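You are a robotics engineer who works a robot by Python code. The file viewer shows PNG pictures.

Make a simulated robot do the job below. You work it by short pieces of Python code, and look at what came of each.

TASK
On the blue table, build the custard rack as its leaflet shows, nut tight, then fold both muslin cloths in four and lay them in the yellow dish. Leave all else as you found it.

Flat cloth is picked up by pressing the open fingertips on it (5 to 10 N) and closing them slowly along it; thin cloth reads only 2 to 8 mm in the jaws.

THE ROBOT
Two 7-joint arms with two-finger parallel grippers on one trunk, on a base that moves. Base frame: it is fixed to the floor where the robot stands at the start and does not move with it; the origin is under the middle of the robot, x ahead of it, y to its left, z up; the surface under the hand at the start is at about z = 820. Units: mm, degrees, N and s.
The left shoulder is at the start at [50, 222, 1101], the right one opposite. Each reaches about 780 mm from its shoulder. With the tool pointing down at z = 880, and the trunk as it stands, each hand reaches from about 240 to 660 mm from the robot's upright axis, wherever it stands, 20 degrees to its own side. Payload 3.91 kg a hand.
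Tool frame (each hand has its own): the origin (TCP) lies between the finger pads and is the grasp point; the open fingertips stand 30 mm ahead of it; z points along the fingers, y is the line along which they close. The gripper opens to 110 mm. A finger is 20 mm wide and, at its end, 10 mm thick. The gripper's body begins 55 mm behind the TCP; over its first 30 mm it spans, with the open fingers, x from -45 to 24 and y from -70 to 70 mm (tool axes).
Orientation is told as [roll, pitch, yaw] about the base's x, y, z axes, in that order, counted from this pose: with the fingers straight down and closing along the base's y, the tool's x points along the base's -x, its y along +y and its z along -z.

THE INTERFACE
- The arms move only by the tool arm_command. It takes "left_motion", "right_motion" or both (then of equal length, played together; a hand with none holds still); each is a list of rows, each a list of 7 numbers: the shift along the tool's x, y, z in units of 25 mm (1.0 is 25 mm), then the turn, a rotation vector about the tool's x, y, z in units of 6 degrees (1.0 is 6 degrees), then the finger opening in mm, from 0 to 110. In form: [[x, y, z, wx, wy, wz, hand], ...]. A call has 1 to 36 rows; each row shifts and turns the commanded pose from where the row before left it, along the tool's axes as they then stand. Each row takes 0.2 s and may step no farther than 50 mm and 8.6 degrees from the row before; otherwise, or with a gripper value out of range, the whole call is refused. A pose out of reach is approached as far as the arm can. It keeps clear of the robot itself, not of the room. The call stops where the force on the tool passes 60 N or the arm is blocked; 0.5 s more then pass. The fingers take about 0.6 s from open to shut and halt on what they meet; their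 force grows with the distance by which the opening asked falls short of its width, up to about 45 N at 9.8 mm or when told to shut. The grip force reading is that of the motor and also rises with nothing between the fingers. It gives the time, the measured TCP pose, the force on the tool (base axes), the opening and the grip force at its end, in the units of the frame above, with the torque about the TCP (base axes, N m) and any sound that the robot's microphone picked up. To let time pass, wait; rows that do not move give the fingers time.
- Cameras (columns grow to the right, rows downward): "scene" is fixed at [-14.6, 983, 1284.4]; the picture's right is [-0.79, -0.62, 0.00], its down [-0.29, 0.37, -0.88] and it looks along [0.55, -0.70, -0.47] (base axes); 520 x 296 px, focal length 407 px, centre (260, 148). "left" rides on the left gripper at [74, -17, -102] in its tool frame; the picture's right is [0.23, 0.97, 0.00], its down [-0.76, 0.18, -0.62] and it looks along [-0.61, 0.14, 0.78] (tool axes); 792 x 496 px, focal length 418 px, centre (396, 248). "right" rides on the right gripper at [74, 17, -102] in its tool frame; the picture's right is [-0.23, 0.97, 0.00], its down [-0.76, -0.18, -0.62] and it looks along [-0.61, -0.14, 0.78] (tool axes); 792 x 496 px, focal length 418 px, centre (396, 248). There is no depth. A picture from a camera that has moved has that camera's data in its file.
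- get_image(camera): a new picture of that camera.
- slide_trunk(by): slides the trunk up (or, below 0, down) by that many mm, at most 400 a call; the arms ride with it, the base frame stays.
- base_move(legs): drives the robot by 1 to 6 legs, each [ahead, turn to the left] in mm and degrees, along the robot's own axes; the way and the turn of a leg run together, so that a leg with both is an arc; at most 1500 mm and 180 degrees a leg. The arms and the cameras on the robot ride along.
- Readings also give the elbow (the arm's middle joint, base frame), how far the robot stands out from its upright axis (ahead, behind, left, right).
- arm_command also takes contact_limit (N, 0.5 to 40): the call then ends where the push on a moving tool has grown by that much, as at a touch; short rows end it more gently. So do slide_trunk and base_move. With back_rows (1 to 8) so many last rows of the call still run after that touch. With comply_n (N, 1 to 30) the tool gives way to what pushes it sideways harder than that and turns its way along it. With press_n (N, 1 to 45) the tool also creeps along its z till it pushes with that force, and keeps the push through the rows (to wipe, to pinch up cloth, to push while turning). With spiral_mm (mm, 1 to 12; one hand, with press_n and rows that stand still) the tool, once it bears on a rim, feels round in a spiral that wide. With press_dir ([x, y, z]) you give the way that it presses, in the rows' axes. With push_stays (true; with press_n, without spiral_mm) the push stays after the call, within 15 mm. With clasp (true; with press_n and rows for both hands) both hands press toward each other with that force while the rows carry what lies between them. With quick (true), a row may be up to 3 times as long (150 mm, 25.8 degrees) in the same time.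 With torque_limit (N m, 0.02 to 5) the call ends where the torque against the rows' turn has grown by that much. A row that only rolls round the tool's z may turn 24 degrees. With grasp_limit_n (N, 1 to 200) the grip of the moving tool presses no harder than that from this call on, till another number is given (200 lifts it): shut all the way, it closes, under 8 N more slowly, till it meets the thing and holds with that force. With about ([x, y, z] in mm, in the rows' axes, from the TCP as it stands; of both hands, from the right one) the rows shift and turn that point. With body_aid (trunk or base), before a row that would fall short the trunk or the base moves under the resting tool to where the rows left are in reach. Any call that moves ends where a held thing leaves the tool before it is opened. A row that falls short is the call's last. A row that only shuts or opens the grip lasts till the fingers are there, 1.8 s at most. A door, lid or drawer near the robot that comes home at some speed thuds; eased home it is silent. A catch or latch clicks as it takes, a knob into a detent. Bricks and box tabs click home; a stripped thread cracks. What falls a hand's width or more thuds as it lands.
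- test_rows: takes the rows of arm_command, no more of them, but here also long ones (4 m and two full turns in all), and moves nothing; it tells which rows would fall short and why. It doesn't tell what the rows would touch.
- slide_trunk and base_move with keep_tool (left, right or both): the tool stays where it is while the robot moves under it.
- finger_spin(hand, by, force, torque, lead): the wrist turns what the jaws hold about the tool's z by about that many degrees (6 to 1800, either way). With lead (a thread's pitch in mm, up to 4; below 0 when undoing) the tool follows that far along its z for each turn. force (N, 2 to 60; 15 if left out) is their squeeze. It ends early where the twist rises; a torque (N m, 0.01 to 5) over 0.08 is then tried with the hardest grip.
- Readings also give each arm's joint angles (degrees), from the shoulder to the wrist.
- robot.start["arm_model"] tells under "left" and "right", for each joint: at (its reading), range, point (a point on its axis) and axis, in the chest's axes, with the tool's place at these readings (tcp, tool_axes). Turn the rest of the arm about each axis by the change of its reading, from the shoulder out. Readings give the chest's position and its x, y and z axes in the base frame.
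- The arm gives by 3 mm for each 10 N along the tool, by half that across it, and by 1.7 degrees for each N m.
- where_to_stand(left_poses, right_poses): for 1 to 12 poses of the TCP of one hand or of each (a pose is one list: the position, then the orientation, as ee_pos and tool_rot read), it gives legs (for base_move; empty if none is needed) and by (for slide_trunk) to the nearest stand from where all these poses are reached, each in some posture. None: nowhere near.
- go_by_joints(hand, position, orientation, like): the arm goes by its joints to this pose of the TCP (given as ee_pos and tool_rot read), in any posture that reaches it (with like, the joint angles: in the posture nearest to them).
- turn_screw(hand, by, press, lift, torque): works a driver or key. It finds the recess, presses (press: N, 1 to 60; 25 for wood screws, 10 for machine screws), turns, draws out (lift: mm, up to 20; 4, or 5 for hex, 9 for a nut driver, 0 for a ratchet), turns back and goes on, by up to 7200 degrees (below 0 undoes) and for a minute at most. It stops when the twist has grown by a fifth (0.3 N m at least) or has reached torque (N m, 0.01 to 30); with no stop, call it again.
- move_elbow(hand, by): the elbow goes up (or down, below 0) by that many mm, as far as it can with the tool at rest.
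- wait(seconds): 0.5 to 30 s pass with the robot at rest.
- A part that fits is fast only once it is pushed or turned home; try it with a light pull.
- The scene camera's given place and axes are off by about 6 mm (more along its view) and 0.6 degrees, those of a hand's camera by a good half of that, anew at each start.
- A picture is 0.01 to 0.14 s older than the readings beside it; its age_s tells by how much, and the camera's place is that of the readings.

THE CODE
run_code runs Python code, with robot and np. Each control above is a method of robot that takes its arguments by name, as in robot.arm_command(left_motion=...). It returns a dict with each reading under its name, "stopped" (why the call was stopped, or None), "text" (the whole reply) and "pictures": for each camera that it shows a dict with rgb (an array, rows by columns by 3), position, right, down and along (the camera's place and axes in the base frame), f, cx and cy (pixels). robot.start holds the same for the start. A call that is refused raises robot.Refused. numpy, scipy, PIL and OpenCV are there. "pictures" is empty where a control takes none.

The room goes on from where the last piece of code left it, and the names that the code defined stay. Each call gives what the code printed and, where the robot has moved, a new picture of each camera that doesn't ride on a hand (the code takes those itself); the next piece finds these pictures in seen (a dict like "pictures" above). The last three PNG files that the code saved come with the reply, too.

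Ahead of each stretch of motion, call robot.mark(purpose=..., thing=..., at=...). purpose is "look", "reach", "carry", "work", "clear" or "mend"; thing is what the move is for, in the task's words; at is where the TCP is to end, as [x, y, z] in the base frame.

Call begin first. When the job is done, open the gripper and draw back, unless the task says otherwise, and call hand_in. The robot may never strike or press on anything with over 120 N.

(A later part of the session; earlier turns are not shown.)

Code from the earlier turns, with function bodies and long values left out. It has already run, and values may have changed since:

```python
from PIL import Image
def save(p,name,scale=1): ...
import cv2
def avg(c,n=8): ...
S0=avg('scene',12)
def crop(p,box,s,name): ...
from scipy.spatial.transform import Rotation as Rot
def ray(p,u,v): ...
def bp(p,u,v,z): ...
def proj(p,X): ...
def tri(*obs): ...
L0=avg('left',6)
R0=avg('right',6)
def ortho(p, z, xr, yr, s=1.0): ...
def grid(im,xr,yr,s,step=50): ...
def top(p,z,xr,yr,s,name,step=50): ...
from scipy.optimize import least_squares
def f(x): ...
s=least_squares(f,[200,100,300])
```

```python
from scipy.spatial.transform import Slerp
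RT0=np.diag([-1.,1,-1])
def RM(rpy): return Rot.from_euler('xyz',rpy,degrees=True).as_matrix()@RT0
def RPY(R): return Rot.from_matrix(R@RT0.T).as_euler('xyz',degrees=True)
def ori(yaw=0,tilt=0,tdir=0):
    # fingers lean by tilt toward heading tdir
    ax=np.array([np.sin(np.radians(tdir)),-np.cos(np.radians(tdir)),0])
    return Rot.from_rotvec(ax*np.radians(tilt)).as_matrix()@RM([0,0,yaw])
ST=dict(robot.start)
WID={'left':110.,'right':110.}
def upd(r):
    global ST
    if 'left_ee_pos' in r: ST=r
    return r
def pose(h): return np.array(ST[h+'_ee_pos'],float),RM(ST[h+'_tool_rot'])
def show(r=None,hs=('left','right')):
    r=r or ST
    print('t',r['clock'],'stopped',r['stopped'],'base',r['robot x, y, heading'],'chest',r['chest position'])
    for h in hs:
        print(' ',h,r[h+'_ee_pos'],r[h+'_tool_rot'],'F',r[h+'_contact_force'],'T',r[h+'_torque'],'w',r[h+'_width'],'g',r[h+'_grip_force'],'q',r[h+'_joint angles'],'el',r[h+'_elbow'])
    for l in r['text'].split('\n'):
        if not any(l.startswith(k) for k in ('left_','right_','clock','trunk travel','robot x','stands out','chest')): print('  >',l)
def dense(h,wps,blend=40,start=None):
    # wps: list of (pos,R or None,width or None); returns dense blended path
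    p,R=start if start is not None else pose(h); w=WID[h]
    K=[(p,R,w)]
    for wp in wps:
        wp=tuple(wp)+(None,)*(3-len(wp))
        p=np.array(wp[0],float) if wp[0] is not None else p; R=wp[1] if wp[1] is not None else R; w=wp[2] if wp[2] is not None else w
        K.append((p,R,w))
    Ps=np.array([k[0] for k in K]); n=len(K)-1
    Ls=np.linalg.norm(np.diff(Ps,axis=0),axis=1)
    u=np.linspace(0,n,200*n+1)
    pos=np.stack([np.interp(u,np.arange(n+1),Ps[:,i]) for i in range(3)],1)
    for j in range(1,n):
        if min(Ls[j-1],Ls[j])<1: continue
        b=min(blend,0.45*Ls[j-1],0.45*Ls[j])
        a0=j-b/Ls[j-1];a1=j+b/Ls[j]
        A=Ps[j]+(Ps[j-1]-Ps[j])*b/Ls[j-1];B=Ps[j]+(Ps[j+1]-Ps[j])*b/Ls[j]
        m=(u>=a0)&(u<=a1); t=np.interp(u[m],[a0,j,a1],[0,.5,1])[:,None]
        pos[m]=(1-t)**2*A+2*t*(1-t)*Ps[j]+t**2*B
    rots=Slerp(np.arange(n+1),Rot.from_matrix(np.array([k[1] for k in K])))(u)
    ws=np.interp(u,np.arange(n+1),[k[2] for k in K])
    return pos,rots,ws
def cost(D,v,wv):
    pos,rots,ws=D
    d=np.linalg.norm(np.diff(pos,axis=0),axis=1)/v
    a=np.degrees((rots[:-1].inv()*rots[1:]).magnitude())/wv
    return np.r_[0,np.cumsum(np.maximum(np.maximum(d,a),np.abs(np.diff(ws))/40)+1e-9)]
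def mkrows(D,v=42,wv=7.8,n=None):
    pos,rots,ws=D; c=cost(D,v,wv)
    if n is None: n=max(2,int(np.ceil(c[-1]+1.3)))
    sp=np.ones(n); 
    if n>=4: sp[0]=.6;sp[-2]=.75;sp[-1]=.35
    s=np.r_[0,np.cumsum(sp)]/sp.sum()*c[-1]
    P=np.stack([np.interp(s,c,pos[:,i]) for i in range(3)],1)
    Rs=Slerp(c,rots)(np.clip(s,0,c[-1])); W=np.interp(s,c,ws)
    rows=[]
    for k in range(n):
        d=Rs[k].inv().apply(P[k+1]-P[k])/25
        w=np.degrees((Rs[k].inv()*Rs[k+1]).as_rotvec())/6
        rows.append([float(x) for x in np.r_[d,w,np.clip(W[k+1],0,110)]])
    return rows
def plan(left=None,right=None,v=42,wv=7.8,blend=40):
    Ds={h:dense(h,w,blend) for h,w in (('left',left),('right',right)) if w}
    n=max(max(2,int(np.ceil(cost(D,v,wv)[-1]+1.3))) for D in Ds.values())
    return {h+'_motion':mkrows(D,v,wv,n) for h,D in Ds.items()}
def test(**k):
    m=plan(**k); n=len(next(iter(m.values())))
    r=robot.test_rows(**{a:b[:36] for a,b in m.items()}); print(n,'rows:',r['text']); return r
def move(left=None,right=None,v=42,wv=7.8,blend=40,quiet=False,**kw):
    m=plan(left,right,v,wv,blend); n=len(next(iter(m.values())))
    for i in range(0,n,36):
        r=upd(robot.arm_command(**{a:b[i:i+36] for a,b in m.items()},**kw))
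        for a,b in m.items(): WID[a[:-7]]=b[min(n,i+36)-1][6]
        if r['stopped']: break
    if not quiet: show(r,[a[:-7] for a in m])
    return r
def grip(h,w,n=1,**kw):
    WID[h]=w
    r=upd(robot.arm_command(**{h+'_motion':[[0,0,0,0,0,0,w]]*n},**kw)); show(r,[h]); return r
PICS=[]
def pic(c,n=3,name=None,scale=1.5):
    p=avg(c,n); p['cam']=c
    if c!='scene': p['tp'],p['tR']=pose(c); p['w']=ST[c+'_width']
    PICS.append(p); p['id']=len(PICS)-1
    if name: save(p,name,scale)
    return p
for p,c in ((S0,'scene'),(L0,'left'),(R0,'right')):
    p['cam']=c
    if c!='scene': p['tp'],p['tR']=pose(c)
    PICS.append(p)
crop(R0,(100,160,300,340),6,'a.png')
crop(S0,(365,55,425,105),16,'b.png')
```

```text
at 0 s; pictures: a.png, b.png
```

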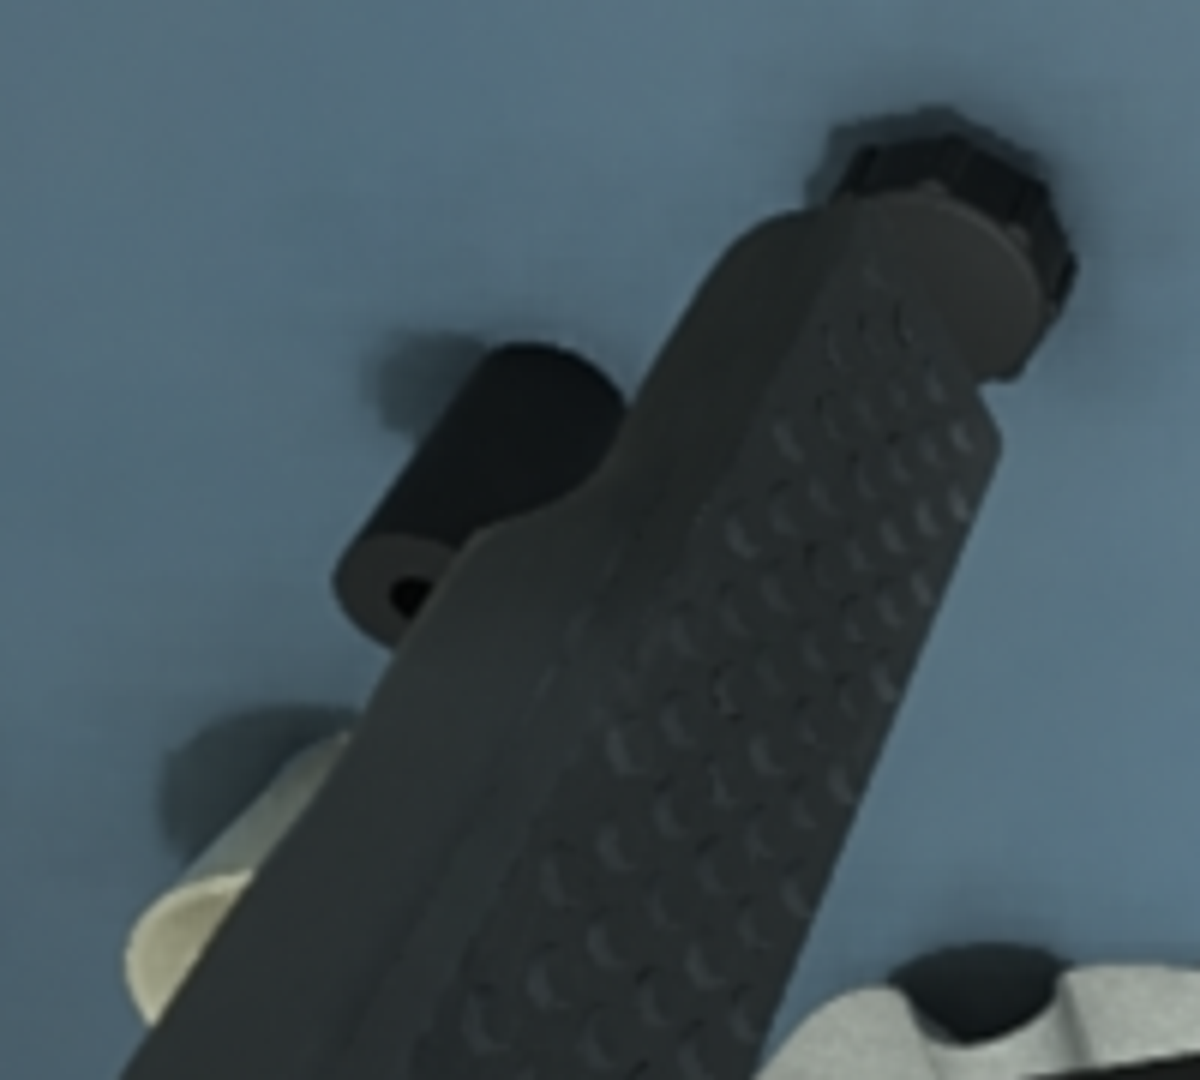

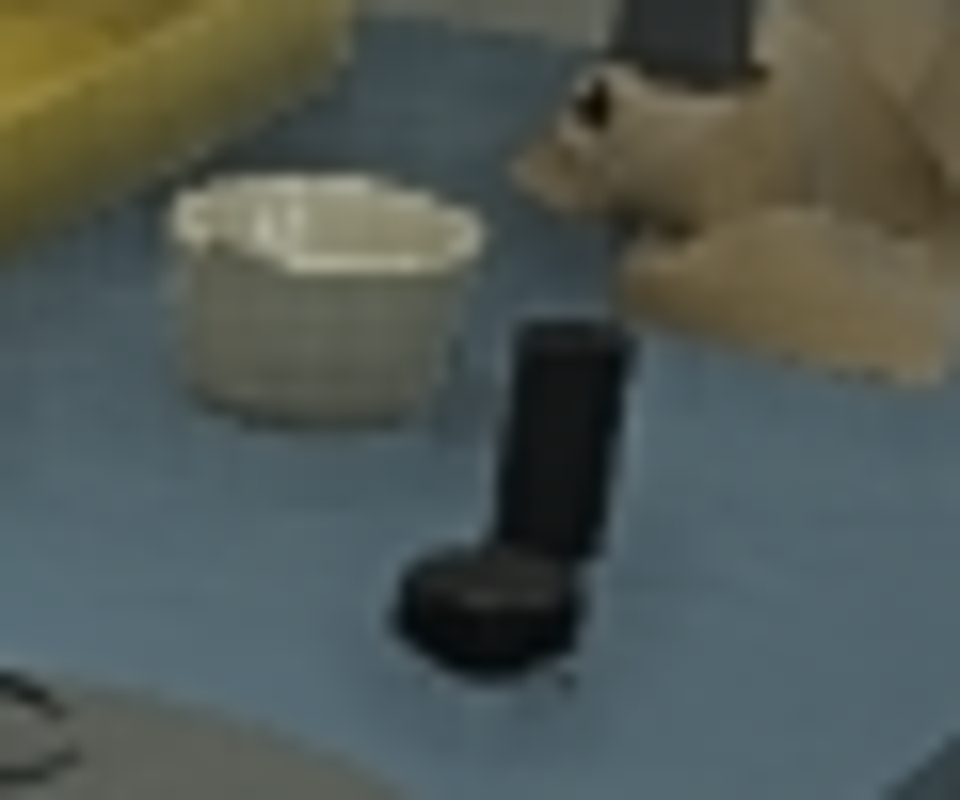

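```python
X,e=tri((R0,100+413/6,160+597/6),(S0,365+575/16,55+335/16));print(X,e)
w=[([X[0],X[1],965],ori(-30),70)]
test(right=w)
robot.mark(purpose='reach',thing='long spacer',at=[float(X[0]),float(X[1]),885.])
move(right=w)
R1=pic('right',name='a.png')
```

```text
[ 422.  -324.4  869.4] [np.float64(1.1912213158353275), np.float64(1.1912213158355387)]
8 rows: every row is in reach
t 2.2 stopped None base [0.4, -0.7, 0.2] chest [-0.0, 0.0, 1101.1]
  right [421.5, -324.8, 964.5] [0.3, 0.1, -30.0] F [-0.5, 1.3, 0.1] T [-0.31, 0.12, 0.17] w 69.4 g 0.0 q [96.9, 66.7, -88.5, 104.8, -85.1, 96.7, -111.6] el [185.0, -488.0, 1118.0]
  > right joints allow a turn about the tool's z of: [280.0, -60.0]
at 2 s; pictures: scene, a.png
```

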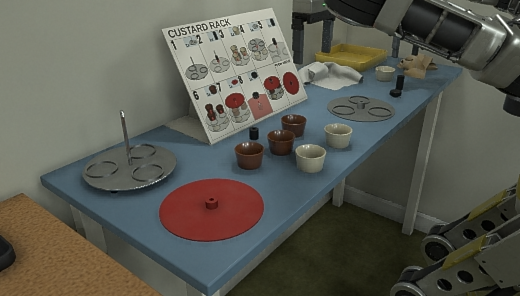

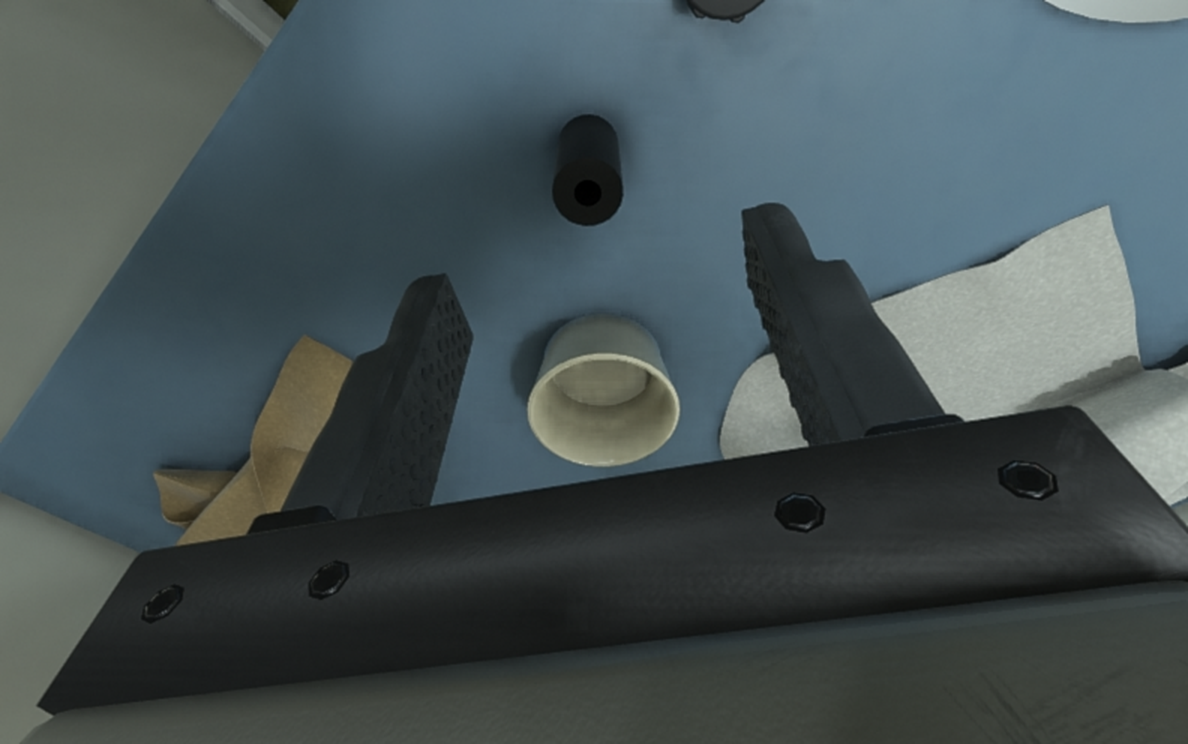

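```python
from scipy.ndimage import map_coordinates,gaussian_filter
def circ(c,r,n=72,a0=0,a1=360):
    a=np.radians(np.linspace(a0,a1,n)); return np.stack([c[0]+r*np.cos(a),c[1]+r*np.sin(a),np.full(n,float(c[2]))],1)
def overlay(p,curves,box,s,name,gain=1.0,pts=()):
    im=Image.fromarray(np.clip(255*(p['rgb']/255.)**(1/gain),0,255).astype(np.uint8)).crop(box); im=np.array(im.resize((im.width*s,im.height*s),Image.BICUBIC))
    cols=[(255,0,0),(0,255,0),(255,255,0),(0,255,255),(255,0,255)]
    for i,c in enumerate(curves):
        uv=(proj(p,c)-box[:2])*s
        if len(uv)>12:
            for q in uv: cv2.circle(im,(int(round(q[0])),int(round(q[1]))),1,cols[i%5],-1)
        else: cv2.polylines(im,[np.round(uv).astype(np.int32)],False,cols[i%5],1)
    for q in pts:
        q=(proj(p,q)[0]-box[:2])*s; cv2.drawMarker(im,(int(q[0]),int(q[1])),(255,0,255),cv2.MARKER_CROSS,12,1)
    Image.fromarray(im).save(name)
def t2w(p,X): return p['tp']+np.atleast_2d(X)@p['tR'].T
def fingers(p):
    w=p.get('w',110)/2
    return [t2w(p,[[10,s*w,-20],[10,s*w,30],[-10,s*w,30],[-10,s*w,-20]]) for s in (1,-1)]
X,e=tri((R0,100+413/6,160+597/6),(R1,587.5/1.5,193/1.5));print(X,e)
overlay(R1,fingers(R1)+[circ(X,11.5),circ([X[0],X[1],820],11.5)],(260,50,560,320),4,'a.png',1.6)
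```

```text
[ 425.6 -330.6  862. ] [np.float64(0.1680799180706861), np.float64(0.1680799180707285)]
at 2 s; pictures: a.png
```

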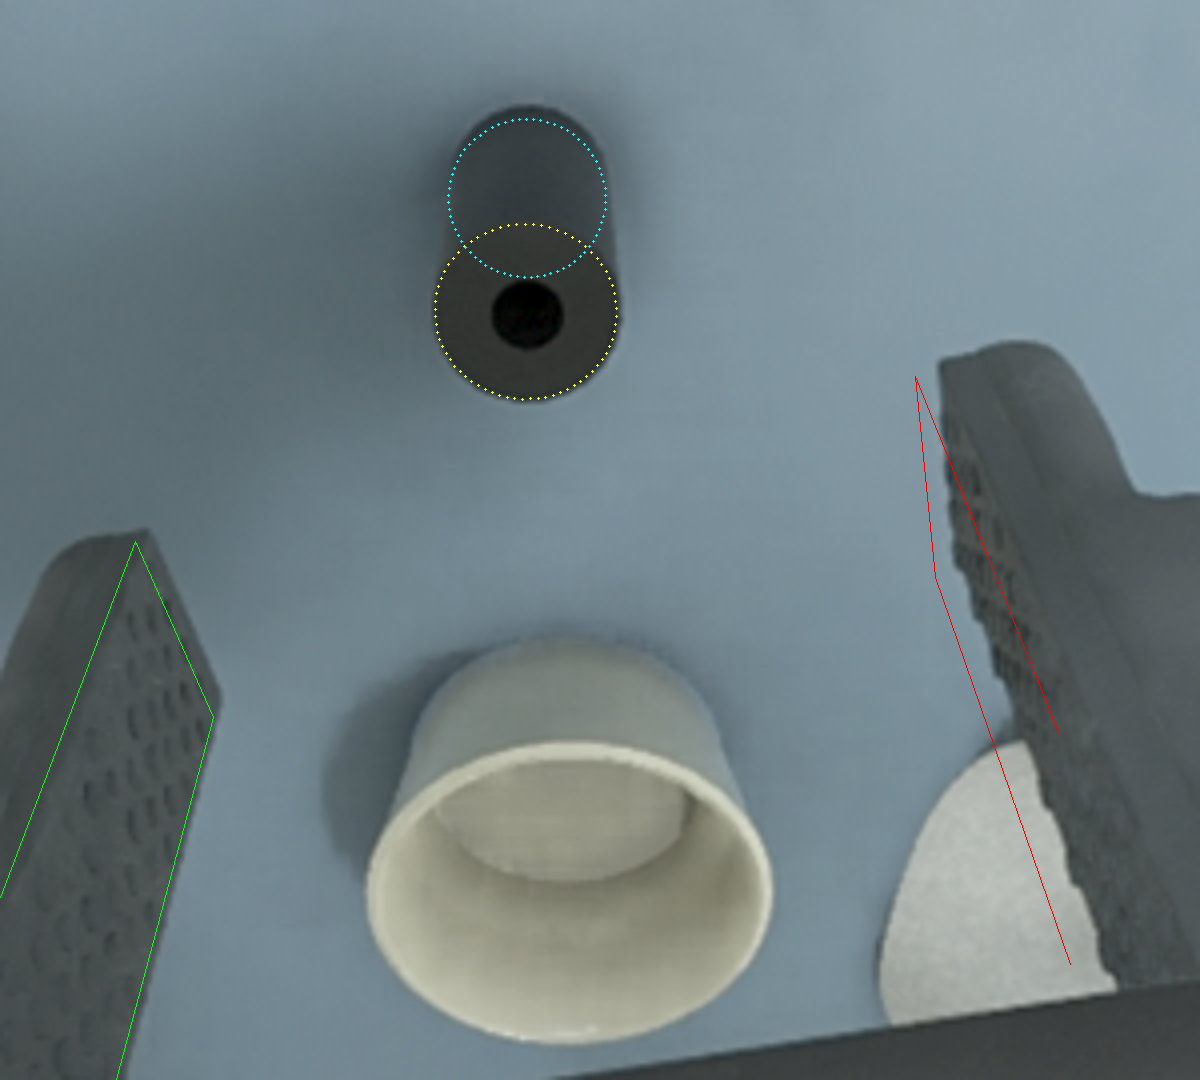

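```python
def tiles(items,name,s=8,hw=20,gain=1.5,cols=4):
    T=[]
    for p,(u,v) in items:
        u0,v0=int(round(u))-hw,int(round(v))-hw
        im=Image.fromarray(np.clip(255*(p['rgb']/255.)**(1/gain),0,255).astype(np.uint8)).crop((u0,v0,u0+2*hw,v0+2*hw)).resize((2*hw*s,2*hw*s),Image.BICUBIC)
        im=np.array(im); cv2.drawMarker(im,(int((u-u0)*s),int((v-v0)*s)),(255,0,0),cv2.MARKER_CROSS,14,1)
        cv2.putText(im,'%.1f,%.1f'%(u,v),(4,14),0,.5,(255,255,0),1); im[:, -1]=255; im[-1]=255
        T.append(im)
    while len(T)%cols: T.append(np.zeros_like(T[0]))
    Image.fromarray(np.vstack([np.hstack(T[i:i+cols]) for i in range(0,len(T),cols)])).save(name)
it=[]
for p in (R0,R1,L0):
    w=p.get('w',109.9)/2
    for q in ([10,w,30],[-10,w,30],[10,-w,30],[-10,-w,30]): it.append((p,proj(p,t2w(p,q))[0]))
tiles(it,'a.png')
```

```text
at 2 s; pictures: a.png
```

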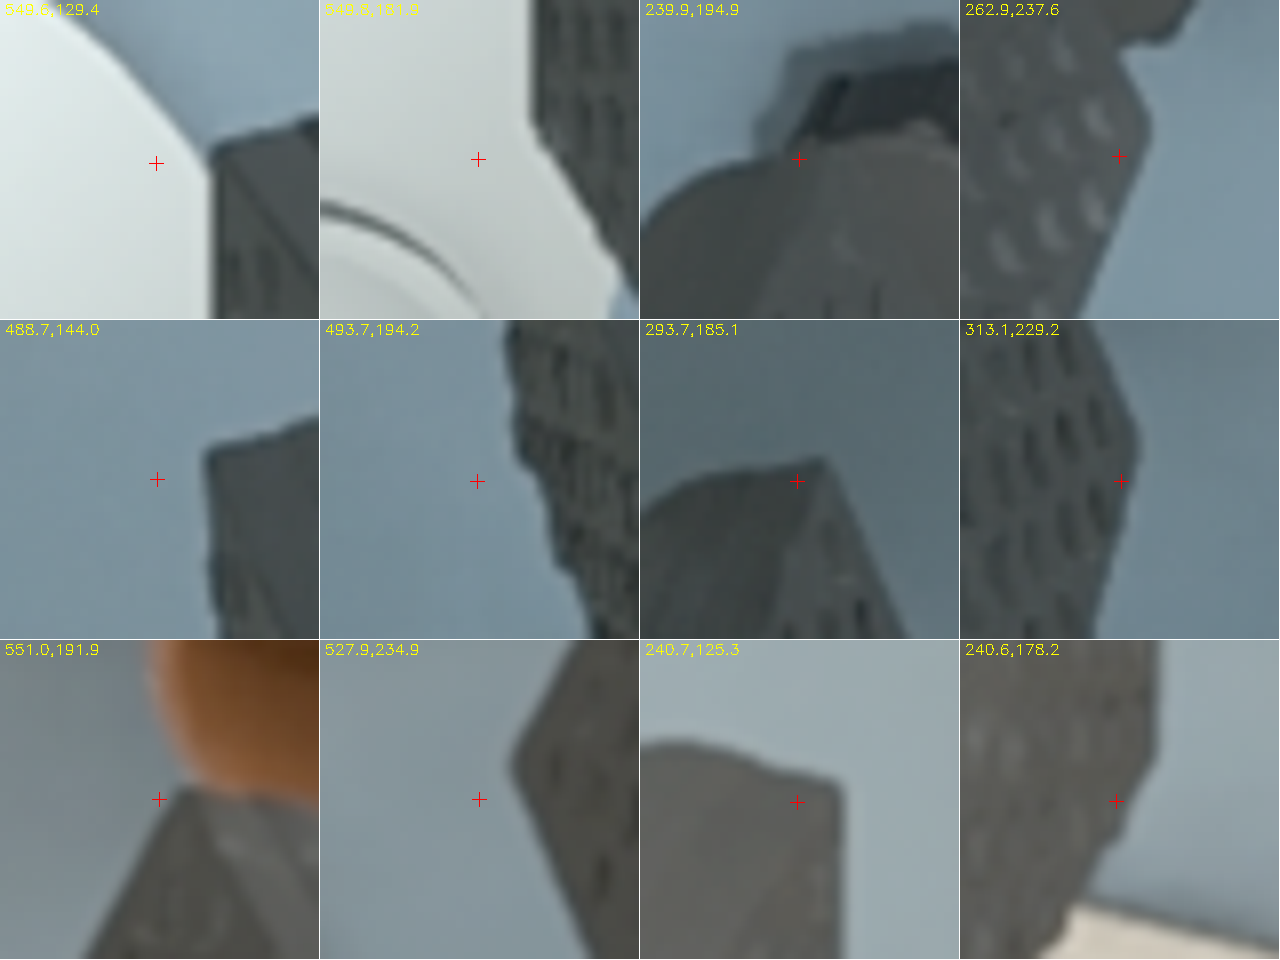

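```python
CORR={c:np.zeros(6) for c in ('scene','left','right')}
def cc(p,corr=None):
    x=(corr or CORR)[p['cam']]
    b=p.get('raw',p)
    A=np.stack([b['right'],b['down'],b['along']],1).astype(float)
    U,_,Vt=np.linalg.svd(A); A=U@Vt
    B=A@Rot.from_rotvec(np.radians(x[3:])).as_matrix()
    q=dict(p); q['raw']={k:b[k] for k in ('position','right','down','along')}
    q['position']=np.array(b['position'])+A@x[:3]; q['right'],q['down'],q['along']=B.T
    return q
def recal():
    for p in PICS: p.update(cc(p))
FOBS=[];OBS=[];ZPR={};SAMEXY=[];COBS=[];CIRC={};CPR={}
def fo(p,q,dx,dy):
    w=p.get('w',109.9)/2; q=[q[0],q[1]*w,30]
    FOBS.append((p,q,proj(p,t2w(p,q))[0]+np.array([dx,dy])/8))
fo(R0,(10,1),54,-14);fo(R0,(-10,1),52,-30);fo(R0,(-10,-1),34,-32)
fo(R1,(10,1),45,-28);fo(R1,(-10,1),38,-26);fo(R1,(10,-1),28,-24);fo(R1,(-10,-1),24,-42)
fo(L0,(10,1),24,-14);fo(L0,(-10,1),28,-35);fo(L0,(10,-1),47,-19);fo(L0,(-10,-1),44,-42)
def edges(p,c,r,rng=4,n=90,a0=0,a1=356,sign=0,thr=3,outer=False):
    g=gaussian_filter(p['rgb'].astype(float),(0.6,0.6,0))
    A=proj(p,circ(c,r,n,a0,a1)); cen=proj(p,circ(c,r*1.01,n,a0,a1+0)); T=proj(p,circ(c,r,n,a0+1,a1+1))-A
    N=np.stack([T[:,1],-T[:,0]],1); N/=np.linalg.norm(N,axis=1)[:,None]; N*=np.sign(np.sum(N*(cen-A),1))[:,None]
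    ts=np.arange(-rng,rng+.01,.1); out=[]
    H,W=g.shape[:2]
    for a,nn in zip(A,N):
        if not(rng+2<a[0]<W-rng-2 and rng+2<a[1]<H-rng-2): continue
        def sm(t): 
            q=a+t[:,None]*nn-.5; return np.stack([map_coordinates(g[...,k],[q[:,1],q[:,0]],order=1) for k in range(3)],1)
        d=sm(ts+.6)-sm(ts-.6)
        m=np.linalg.norm(d,axis=1)/1.7 if sign==0 else sign*d.mean(1)
        i=np.argmax(m)
        if outer:
            pk=[j for j in range(1,len(m)-1) if m[j]>=m[j-1] and m[j]>=m[j+1] and m[j]>max(thr,.35*m[i])]
            if pk: i=pk[-1]
        if m[i]>thr and 0<i<len(ts)-1: out.append(a+ts[i]*nn)
    return np.array(out)
def bpv(p,uv,z):
    d=p['along']+np.outer(uv[:,0]-p['cx'],p['right'])/p['f']+np.outer(uv[:,1]-p['cy'],p['down'])/p['f']
    t=(z-p['position'][2])/d[:,2]; return p['position']+d*t[:,None]
def cres(p,uv,c,r):
    X=bpv(p,uv,c[2]); d=X[:,:2]-c[:2]; n=d/np.linalg.norm(d,axis=1)[:,None]
    Y=np.c_[c[:2]+n*r,np.full(len(n),c[2])]; A=proj(p,Y); T=proj(p,Y+np.c_[-n[:,1],n[:,0],0*n[:,0]]*.1)-A
    T/=np.linalg.norm(T,axis=1)[:,None]; e=uv-A
    return e[:,0]*T[:,1]-e[:,1]*T[:,0]
def fitc(ps,c,r,fixz=False,fixr=False,rngs=(5,3,2),**k):
    x=np.r_[c,r].astype(float); x0=x.copy()
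    if isinstance(ps,dict): ps=[ps]
    for rng in rngs:
        E=[edges(p,x[:3],x[3],rng,**k) for p in ps]
        def f(x): return np.concatenate([cres(p,e,x[:3],x[3]) for p,e in zip(ps,E) if len(e)]+[[(x[2]-x0[2])*(100 if fixz else .01),(x[3]-x0[3])*(100 if fixr else .01)]])
        s=least_squares(f,x,loss='cauchy',f_scale=.4); x=s.x
    fitc.E=E; fitc.inl=np.mean(np.abs(s.fun)<.6)
    return x
def addc(name,p,c,r,**k):
    x=fitc(p,c,r,fixz=True,**k); e=fitc.E[0]; e=e[np.abs(cres(p,e,x[:3],x[3]))<.8]
    COBS[:]=[o for o in COBS if not(o[0] is p and o[1]==name)]
    COBS.append((p,name,e)); CIRC.setdefault(name,x); print(name,p['cam'],x,len(e)); return x
PT={}
def BA():
    names=sorted({o[1] for o in OBS}); cn=sorted({o[1] for o in COBS})
    for nme in names:
        if nme not in PT:
            o=[(a[0],a[2],a[3]) for a in OBS if a[1]==nme]; PT[nme]=tri(*o)[0] if len(o)>1 else bp(*o[0],ZPR[nme][0])
    cams=list(CORR)
    x0=np.concatenate([CORR[c] for c in cams]+[PT[n] for n in names]+[CIRC[n] for n in cn])
    def unpack(x):
        co={c:x[6*i:6*i+6] for i,c in enumerate(cams)}; k=18+3*len(names)
        return co,{n:x[18+3*i:21+3*i] for i,n in enumerate(names)},{n:x[k+4*i:k+4*i+4] for i,n in enumerate(cn)}
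    def f(x):
        co,pt,ci=unpack(x); Q={id(p):cc(p,co) for p in {id(o[0]):o[0] for o in FOBS+OBS+COBS}.values()}
        r=[co['scene']/[3,3,6,.4,.4,.4],co['left']/[2,2,3,.25,.25,.25],co['right']/[2,2,3,.25,.25,.25]]
        for p,q,uv in FOBS: r.append((proj(Q[id(p)],t2w(p,q))[0]-uv)/1.2)
        for p,n,u,v in OBS: r.append((proj(Q[id(p)],pt[n])[0]-[u,v])/(.5 if p['cam']=='scene' else 1))
        for p,n,e in COBS: r.append(cres(Q[id(p)],e,ci[n][:3],ci[n][3])/np.sqrt(len(e))*2/(.5 if p['cam']=='scene' else 1))
        for n,(z,s) in ZPR.items():
            if n in pt: r.append([(pt[n][2]-z)/s])
            if n in ci: r.append([(ci[n][2]-z)/s])
        al={**pt,**ci}
        for a,b in SAMEXY: r.append((al[a][:2]-al[b][:2])/.1)
        return np.concatenate(r)
    s=least_squares(f,x0,loss='soft_l1',f_scale=2); co,pt,ci=unpack(s.x)
    CORR.update(co);PT.update(pt);CIRC.update(ci);recal()
    print('cost',s.cost,{k:np.round(v,2).tolist() for k,v in co.items()})
    for n in names: print(n,pt[n])
    for n in cn: print(n,ci[n])
OBS+=[(R0,'ls_top',100+413/6,160+597/6),(R1,'ls_top',260+528/4,50+314/4),(S0,'ls_top',365+575/16,55+335/16),
 (S0,'tray_top',290+571/8,30+572/8),(R0,'tray_top',681/1.5,323/1.5),
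 (S0,'ss_top',220+341/10,105+237/10),(L0,'ss_top',654/1.5,306.5/1.5),
 (R1,'tan_c',304/1.5,336/1.5),(R0,'tan_c',30/1.5,356/1.5),
 (S0,'leaf_l',155+503/9,1305/9),(L0,'leaf_l',761/1.5,380/1.5),(S0,'leaf_r',155+1374/9,880/9),(L0,'leaf_r',122/1.5,236/1.5)]
for p in (S0,R0,L0): addc('tray',p,[450,-92,822],100)
addc('tray',R1,[450,-92,822],100,fixr=True)
for p in (S0,L0): addc('lid',p,[454,539,822],100)
addc('ls_bot',R1,[424,-329,820],12,a0=70,a1=230)
addc('ls_rim',R1,[425.6,-330.6,862],12,a0=-120,a1=60)
SAMEXY+=[('ls_bot','ls_top'),('ls_rim','ls_top'),('tray','tray_top')]
ZPR.update(ls_bot=(820,1),tray=(822,1.5),lid=(822,1.5),ls_rim=(865,10))
BA()
```

```text
tray scene [449.4 -93.3 822.  101.3] 86
tray right [450.6 -90.4 822.   99.4] 81
tray left [448.1 -86.9 822.   97.6] 21
tray right [450.4 -93.  822.  100. ] 7
lid scene [451.7 539.4 822.  100.1] 90
lid left [453.6 539.2 822.   98.9] 42
ls_bot right [ 424.4 -328.9  820.    11.5] 88
ls_rim right [ 425.9 -330.5  862.    11.9] 90
cost 16.521275692531407 {'scene': [-1.25, -0.98, 2.52, -0.05, 0.02, 0.21], 'left': [-1.15, 0.74, -1.29, -0.26, -0.1, -0.3], 'right': [-0.65, 1.46, 0.52, 0.13, -0.35, -0.19]}
leaf_l [633.2 356.8 823.1]
leaf_r [616.8 -61.6 825.1]
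ls_top [ 424.2 -331.7  865.3]
ss_top [576.2 258.2 847.7]
tan_c [ 396.1 -490.6  822.5]
tray_top [451.4 -93.9 841.5]
lid [454.  538.7 821.9  99.8]
ls_bot [ 424.2 -331.7  819.9   12. ]
ls_rim [ 424.2 -331.7  865.8   11.7]
tray [451.4 -93.9 820.  100. ]
at 2 s; pictures: none, as the robot has not moved
```

```python
move(right=[([424.2,-331.7,915],ori(-30),52),([424.2,-331.7,878],ori(-30),44)],v=30)
R2=pic('right')
grip('right',0,grasp_limit_n=30)
R3=pic('right',name='a.png')
overlay(R2,fingers(R2)+[circ(CIRC['ls_rim'],11.8),circ(CIRC['ls_rim'],4.5)],(280,100,520,320),4,'b.png',1.8)
overlay(R3,fingers(R3)+[circ(CIRC['ls_rim'],11.8),circ(CIRC['ls_rim'],4.5)],(280,100,520,320),4,'c.png',1.8)
```

```text
t 3.8 stopped None base [0.4, -0.7, 0.2] chest [-0.1, 0.0, 1101.1]
  right [424.5, -332.1, 878.5] [-0.3, -0.1, -29.9] F [-0.3, 1.0, 1.3] T [-0.18, 0.0, 0.3] w 43.2 g 0.1 q [86.9, 67.1, -92.3, 104.1, -92.6, 85.5, -112.9] el [184.0, -489.0, 1093.0]
  > right joints allow a turn about the tool's z of: [280.0, -60.0]
t 5.9 stopped None base [0.4, -0.7, 0.2] chest [-0.0, 0.0, 1101.1]
  right [424.6, -332.1, 878.3] [-0.3, -0.1, -29.9] F [-0.2, 0.9, 1.2] T [-0.17, 0.02, 0.28] w 0.0 g 3.6 q [86.9, 67.1, -92.3, 104.1, -92.6, 85.5, -112.9] el [184.0, -489.0, 1093.0]
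  > right joints allow a turn about the tool's z of: [280.0, -60.0]
at 6 s; pictures: scene, a.png, b.png, c.png
```

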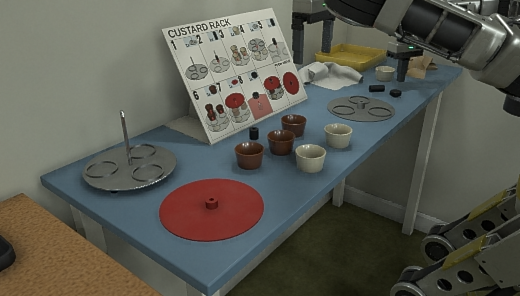

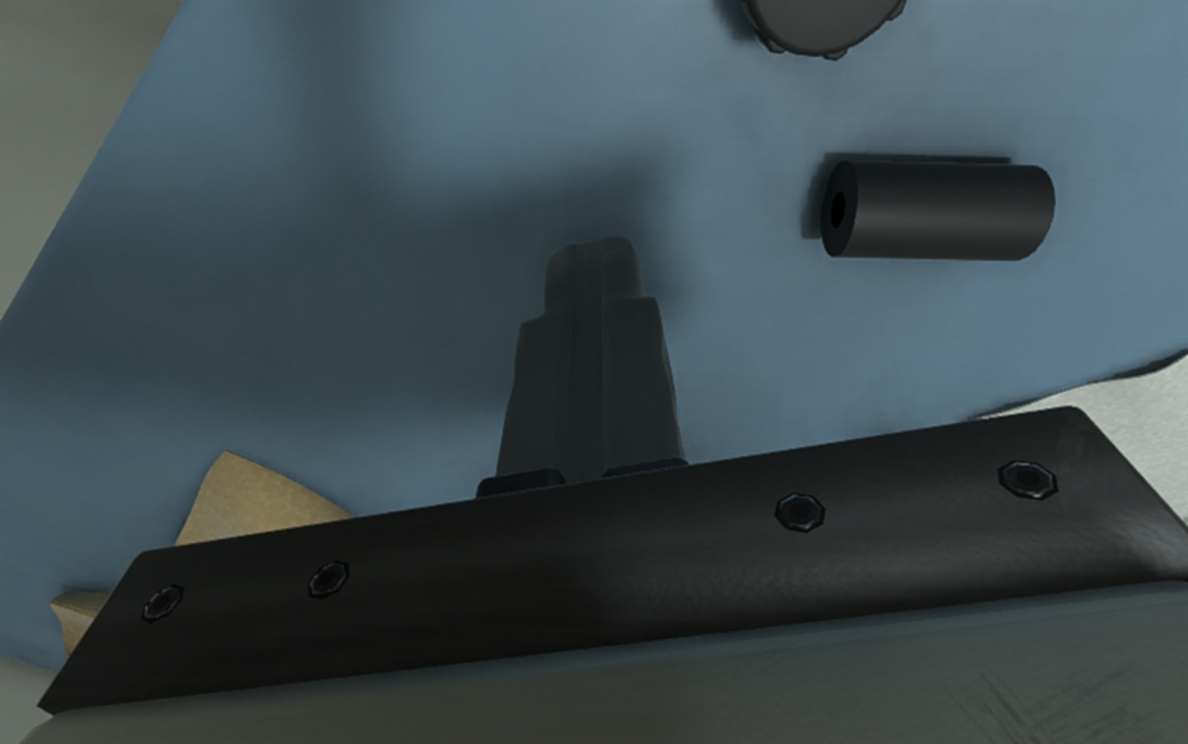

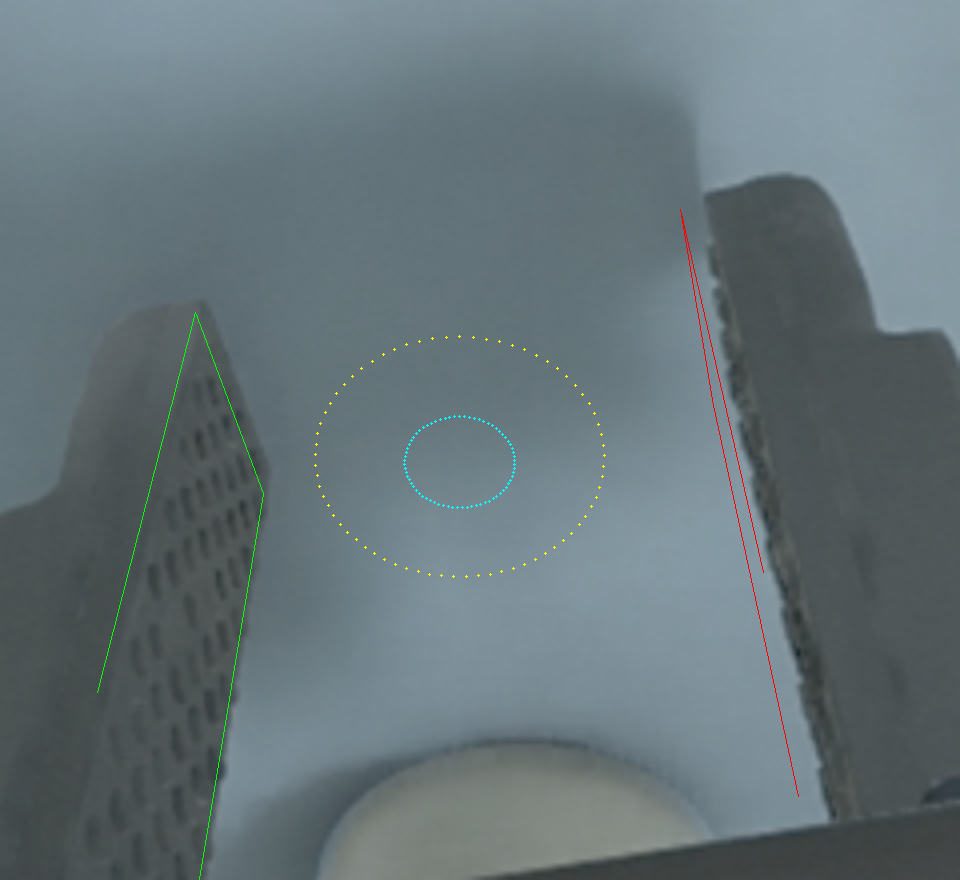

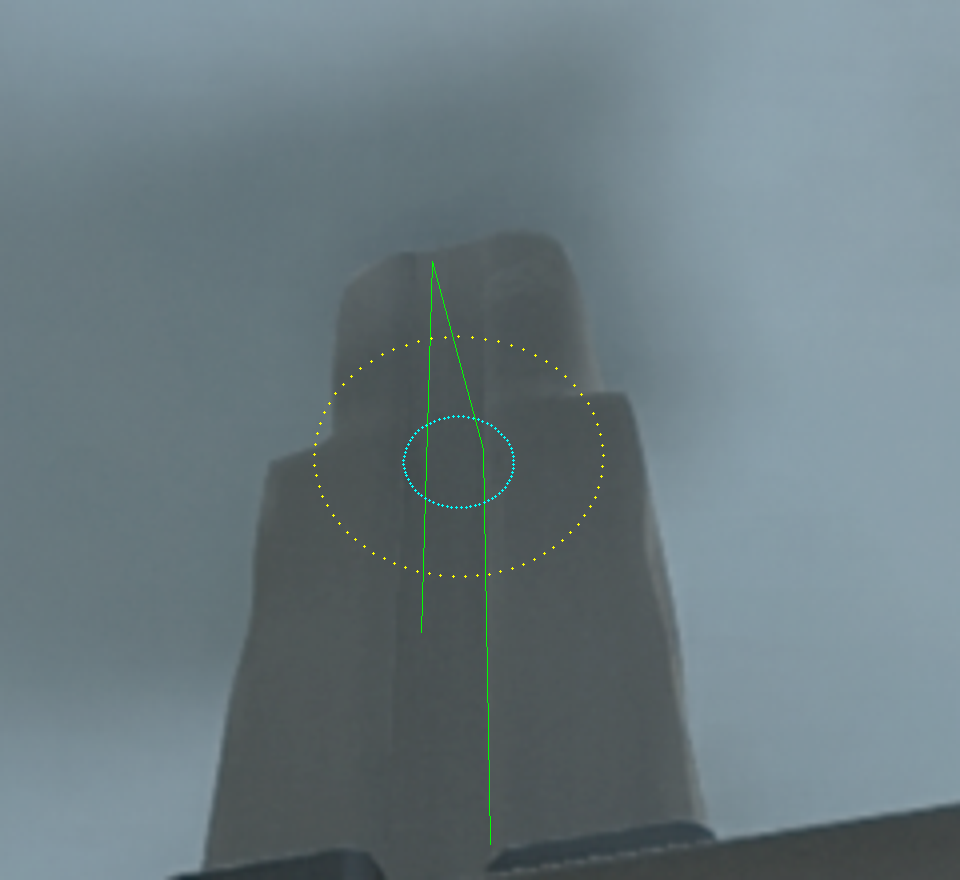

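```python
def pic(c,n=3,name=None,scale=1.5):
    p=avg(c,n); p['cam']=c
    if c!='scene': p['tp'],p['tR']=pose(c); p['w']=ST[c+'_width']
    p=cc(p); PICS.append(p); p['id']=len(PICS)-1
    if name: save(p,name,scale)
    return p
recal()
WID['right']=70.
D=dense('right',[([424.2,-331.7,915],ori(-30),52),([424.2,-331.7,878],ori(-30),44)],start=(R1['tp'],R1['tR']))
print(np.round(np.array(mkrows(D,30))*[25,25,25,6,6,6,1],2))
WID['right']=0.
S1=pic('scene',6)
crop(S1,(355,40,435,110),14,'a.png')
save(R2,'b.png',1.5)
print(ST['text'])
for p in (R2,R3): print(bp(p,838/1.5,209/1.5,832),bp(p,1055/1.5,205/1.5,832))
```

```text
[[-1.7 -1.4 13.9  0.1 -0.  -0.  64.9]
 [-2.7 -2.2 23.2  0.1 -0.1 -0.  56.5]
 [-1.4 -1.2 23.4  0.1 -0.  -0.  49.6]
 [-0.1 -0.  17.6  0.   0.   0.  45.8]
 [ 0.   0.   8.2  0.   0.   0.  44. ]]
clock: 5.9
left_ee_pos: [456.6, 195.7, 1065.6]
left_tool_rot: [0.0, 0.0, 0.0]
left_contact_force: [0.4, 1.1, -1.2]
left_mean force: [0.45, 1.07, -1.15]
left_torque: [-0.14, 0.07, -0.01]
left_width: 109.9
left_grip_force: 0.0
left_joint angles: [118.3, 41.1, -100.5, 92.0, -68.6, 97.6, -129.6]
left_elbow: [261.0, 403.0, 1210.0]
right_ee_pos: [424.6, -332.1, 878.3]
right_tool_rot: [-0.3, -0.1, -29.9]
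right_contact_force: [-0.2, 0.9, 1.2]
right_mean force: [-0.23, 1.0, 1.32]
right_torque: [-0.17, 0.02, 0.28]
right_width: 0.0
right_grip_force: 3.6
right_joint angles: [86.9, 67.1, -92.3, 104.1, -92.6, 85.5, -112.9]
right_elbow: [184.0, -489.0, 1093.0]
right joints allow a turn about the tool's z of: [280.0, -60.0]
trunk travel left (down, up): [-343.0, 139.0]
robot x, y, heading: [0.4, -0.7, 0.2]
stands out: [500.0, 290.0, 470.0, 550.0]
chest position: [-0.0, 0.0, 1101.1]
chest axes: [[1.0, 0.0, 0.0], [0.0, 1.0, 0.0], [0.0, 0.0, 1.0]]
[ 457.  -281.6  832. ] [ 492.2 -242.1  832. ]
[ 457.  -281.5  832. ] [ 492.3 -241.9  832. ]
at 6 s; pictures: a.png, b.png
```

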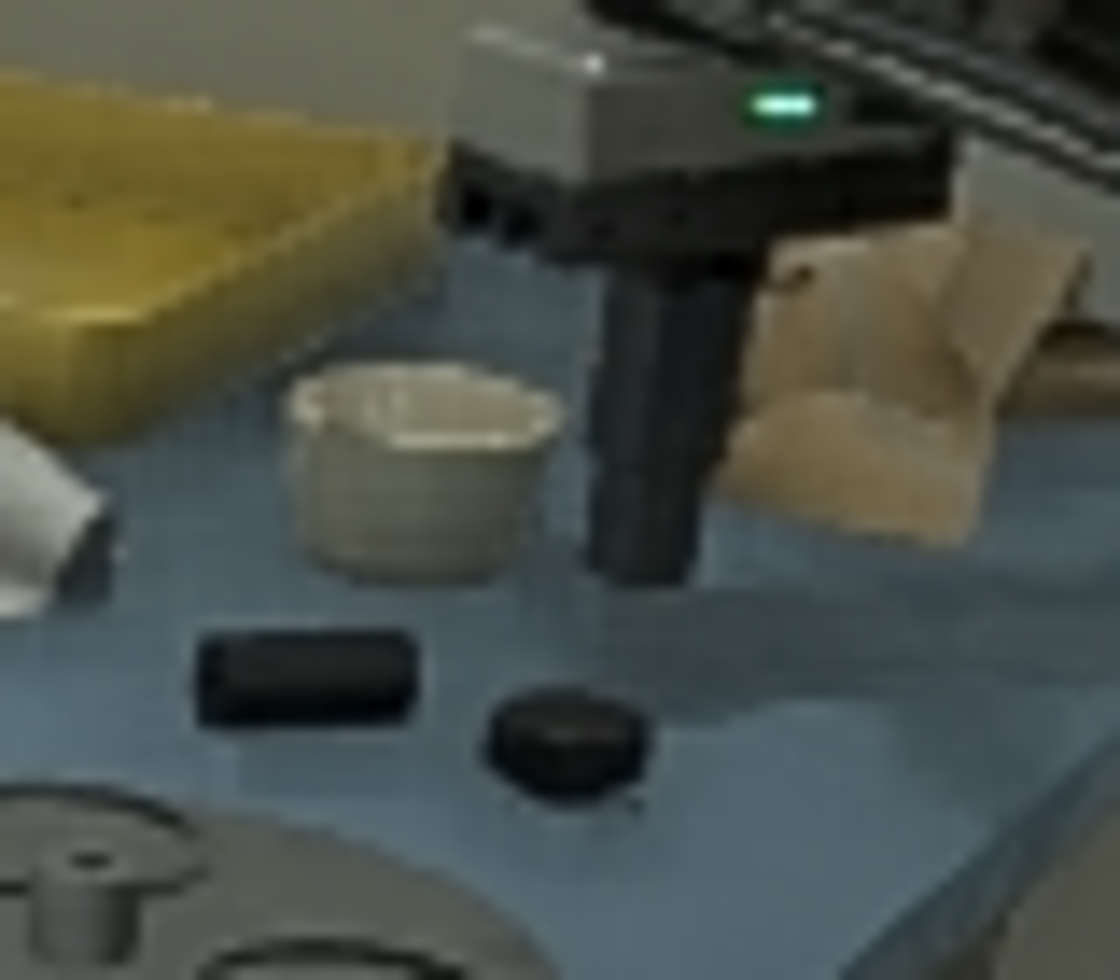

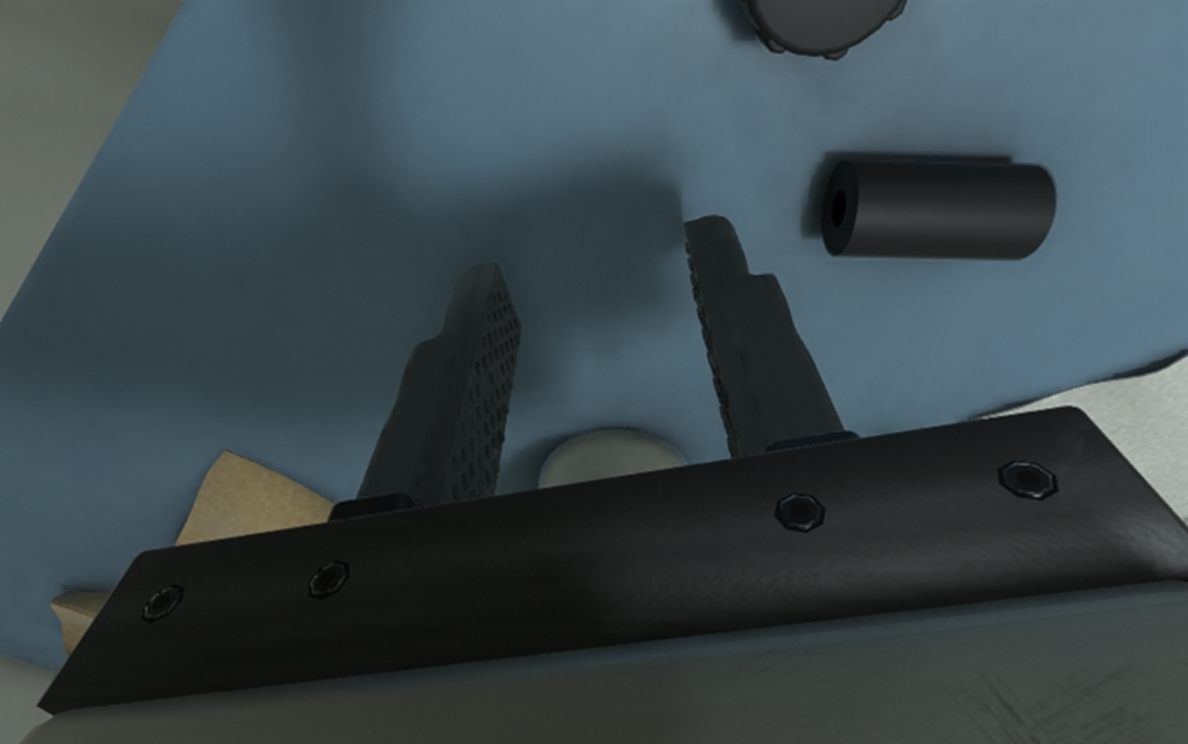

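```python
def ring3(c,ax,r,n=48):
    ax=np.array(ax,float)/np.linalg.norm(ax); u=np.cross(ax,[0,0,1.]) if abs(ax[2])<.9 else np.cross(ax,[1.,0,0]); u/=np.linalg.norm(u); v=np.cross(ax,u)
    a=np.linspace(0,2*np.pi,n); return np.array(c)+r*(np.outer(np.cos(a),u)+np.outer(np.sin(a),v))
R4=pic('right')
A=bp(R4,838/1.5,209/1.5,832)
t=[bp(R4,u/1.5,v/1.5,832) for u,v in ((850,161),(1035,166),(835,256),(1020,261))]
d=(t[1]-t[0])+(t[3]-t[2]); d/=np.linalg.norm(d); print(A,d,np.degrees(np.arctan2(d[1],d[0])))
overlay(R4,[ring3(A,d,12),ring3(A+47*d,d,12),ring3(A,d,4.5)],(520,80,740,200),6,'a.png',1.8)
cupF=fitc(R1,[506,-402,860],33,fixz=True,outer=True);print(cupF)
overlay(R1,[circ(cupF,cupF[3]),circ([cupF[0],cupF[1],820],27)],(330,190,480,320),6,'b.png',1)
print(tri((R1,402,272),(S0,365+328/16,55+222/16)))
```

```text
[ 457.  -281.5  832. ] [0.7 0.7 0. ] 45.528979225121304
[ 504.3 -398.3  860.    33.5]
(array([ 504.7, -397.4,  857.9]), [np.float64(1.565112949048565), np.float64(1.5651129490484468)])
at 6 s; pictures: a.png, b.png
```

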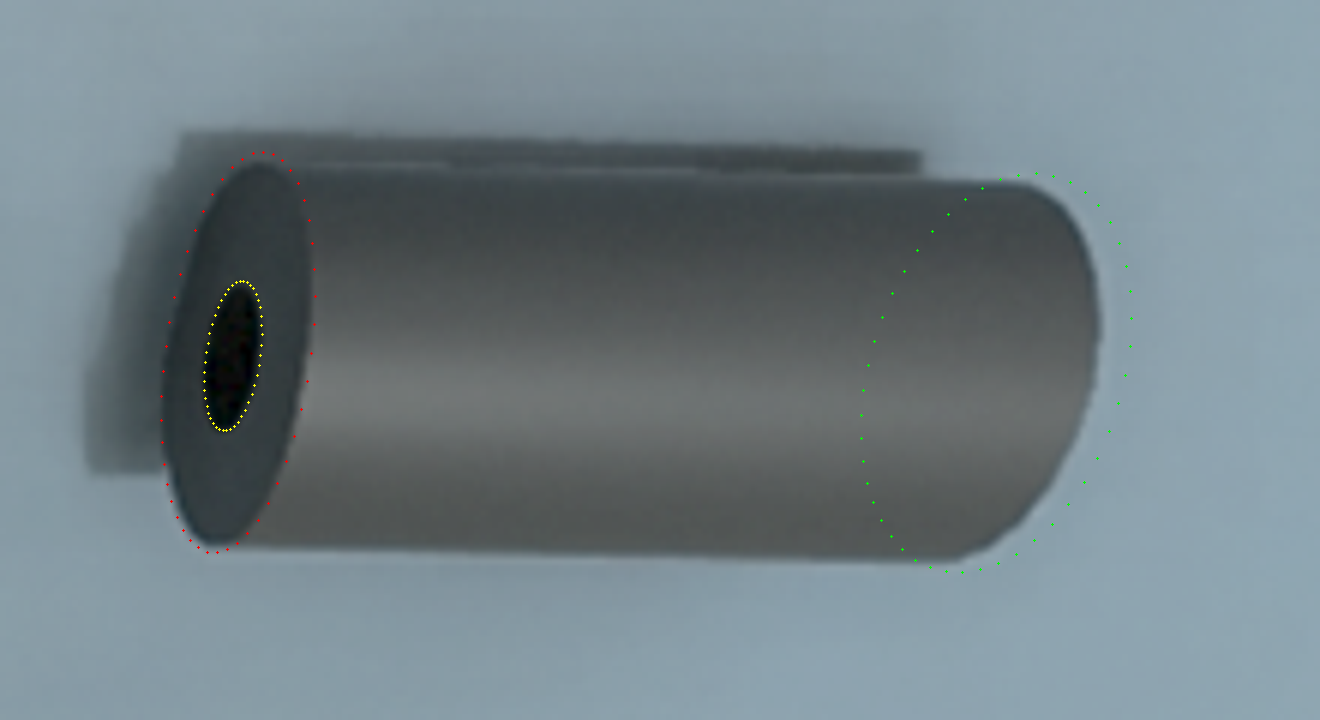

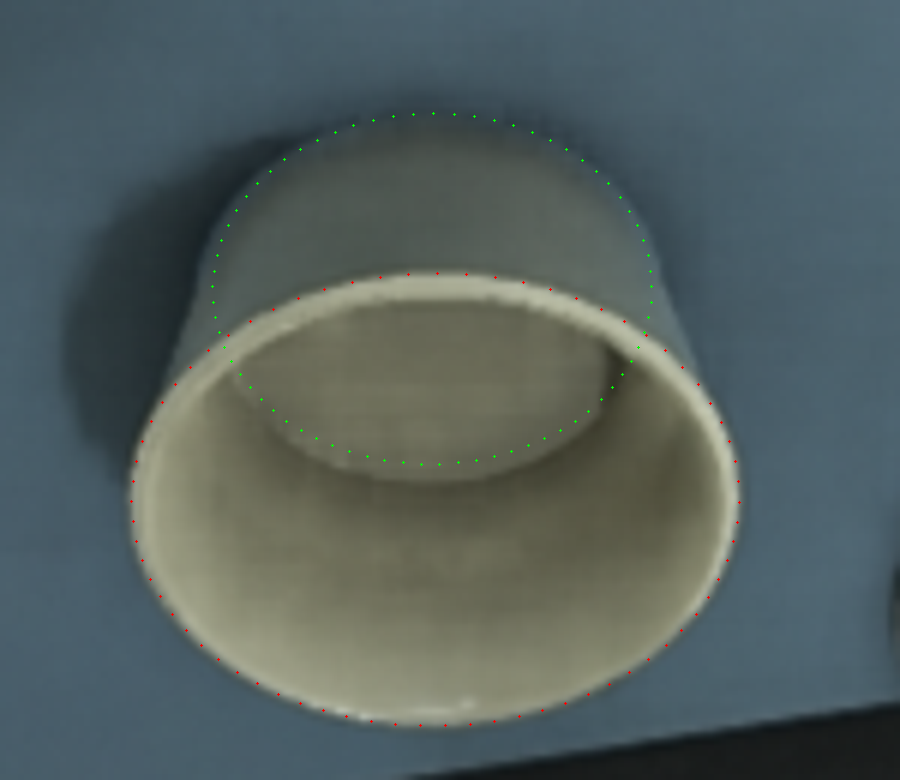

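```python
hd=45.5
Rg=ori(hd-180,40,hd); print(Rg, RPY(Rg))
C=A+22.5*d
tip=np.array([C[0],C[1],829.])+4*d
G=tip-30*Rg[:,2]; print(G)
w=[([432,-322,915],ori(-50,5,hd),30),(G+[0,0,45],Rg,66)]
test(right=w)
```

```text
[[ 0.5  0.7  0.5]
 [ 0.5 -0.7  0.5]
 [ 0.6  0.  -0.8]] [   0.    40.  -134.5]
[ 462.1 -276.3  852. ]
16 rows: every row is in reach
at 6 s; pictures: scene
```

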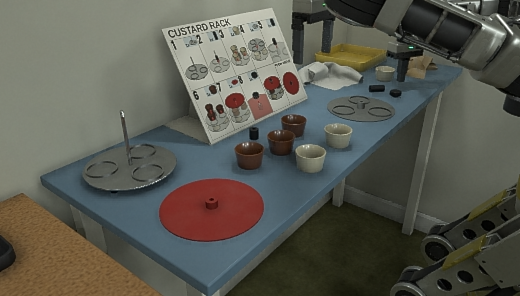

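```python
robot.mark(purpose='mend',thing='long spacer',at=[float(x) for x in G])
move(right=w)
R5=pic('right')
def cyl(A,d,L=45,r=11.5): return [ring3(A,d,r),ring3(A+L*d,d,r)]
overlay(R5,cyl(A-[0,0,.5],d)+fingers(R5),(0,0,792,496),2,'a.png',1.5)
```

```text
t 9.4 stopped None base [0.4, -0.7, 0.2] chest [-0.0, -0.0, 1102.2]
  right [462.2, -275.5, 897.4] [-0.3, 40.0, -134.6] F [1.0, 1.9, 0.3] T [-0.38, 0.09, 0.1] w 65.9 g 0.1 q [77.4, 77.6, -87.3, 112.0, -85.7, 43.1, -15.9] el [131.0, -509.0, 1085.0]
  > right joints allow a turn about the tool's z of: [180.0, -150.0]
at 9 s; pictures: scene, a.png
```

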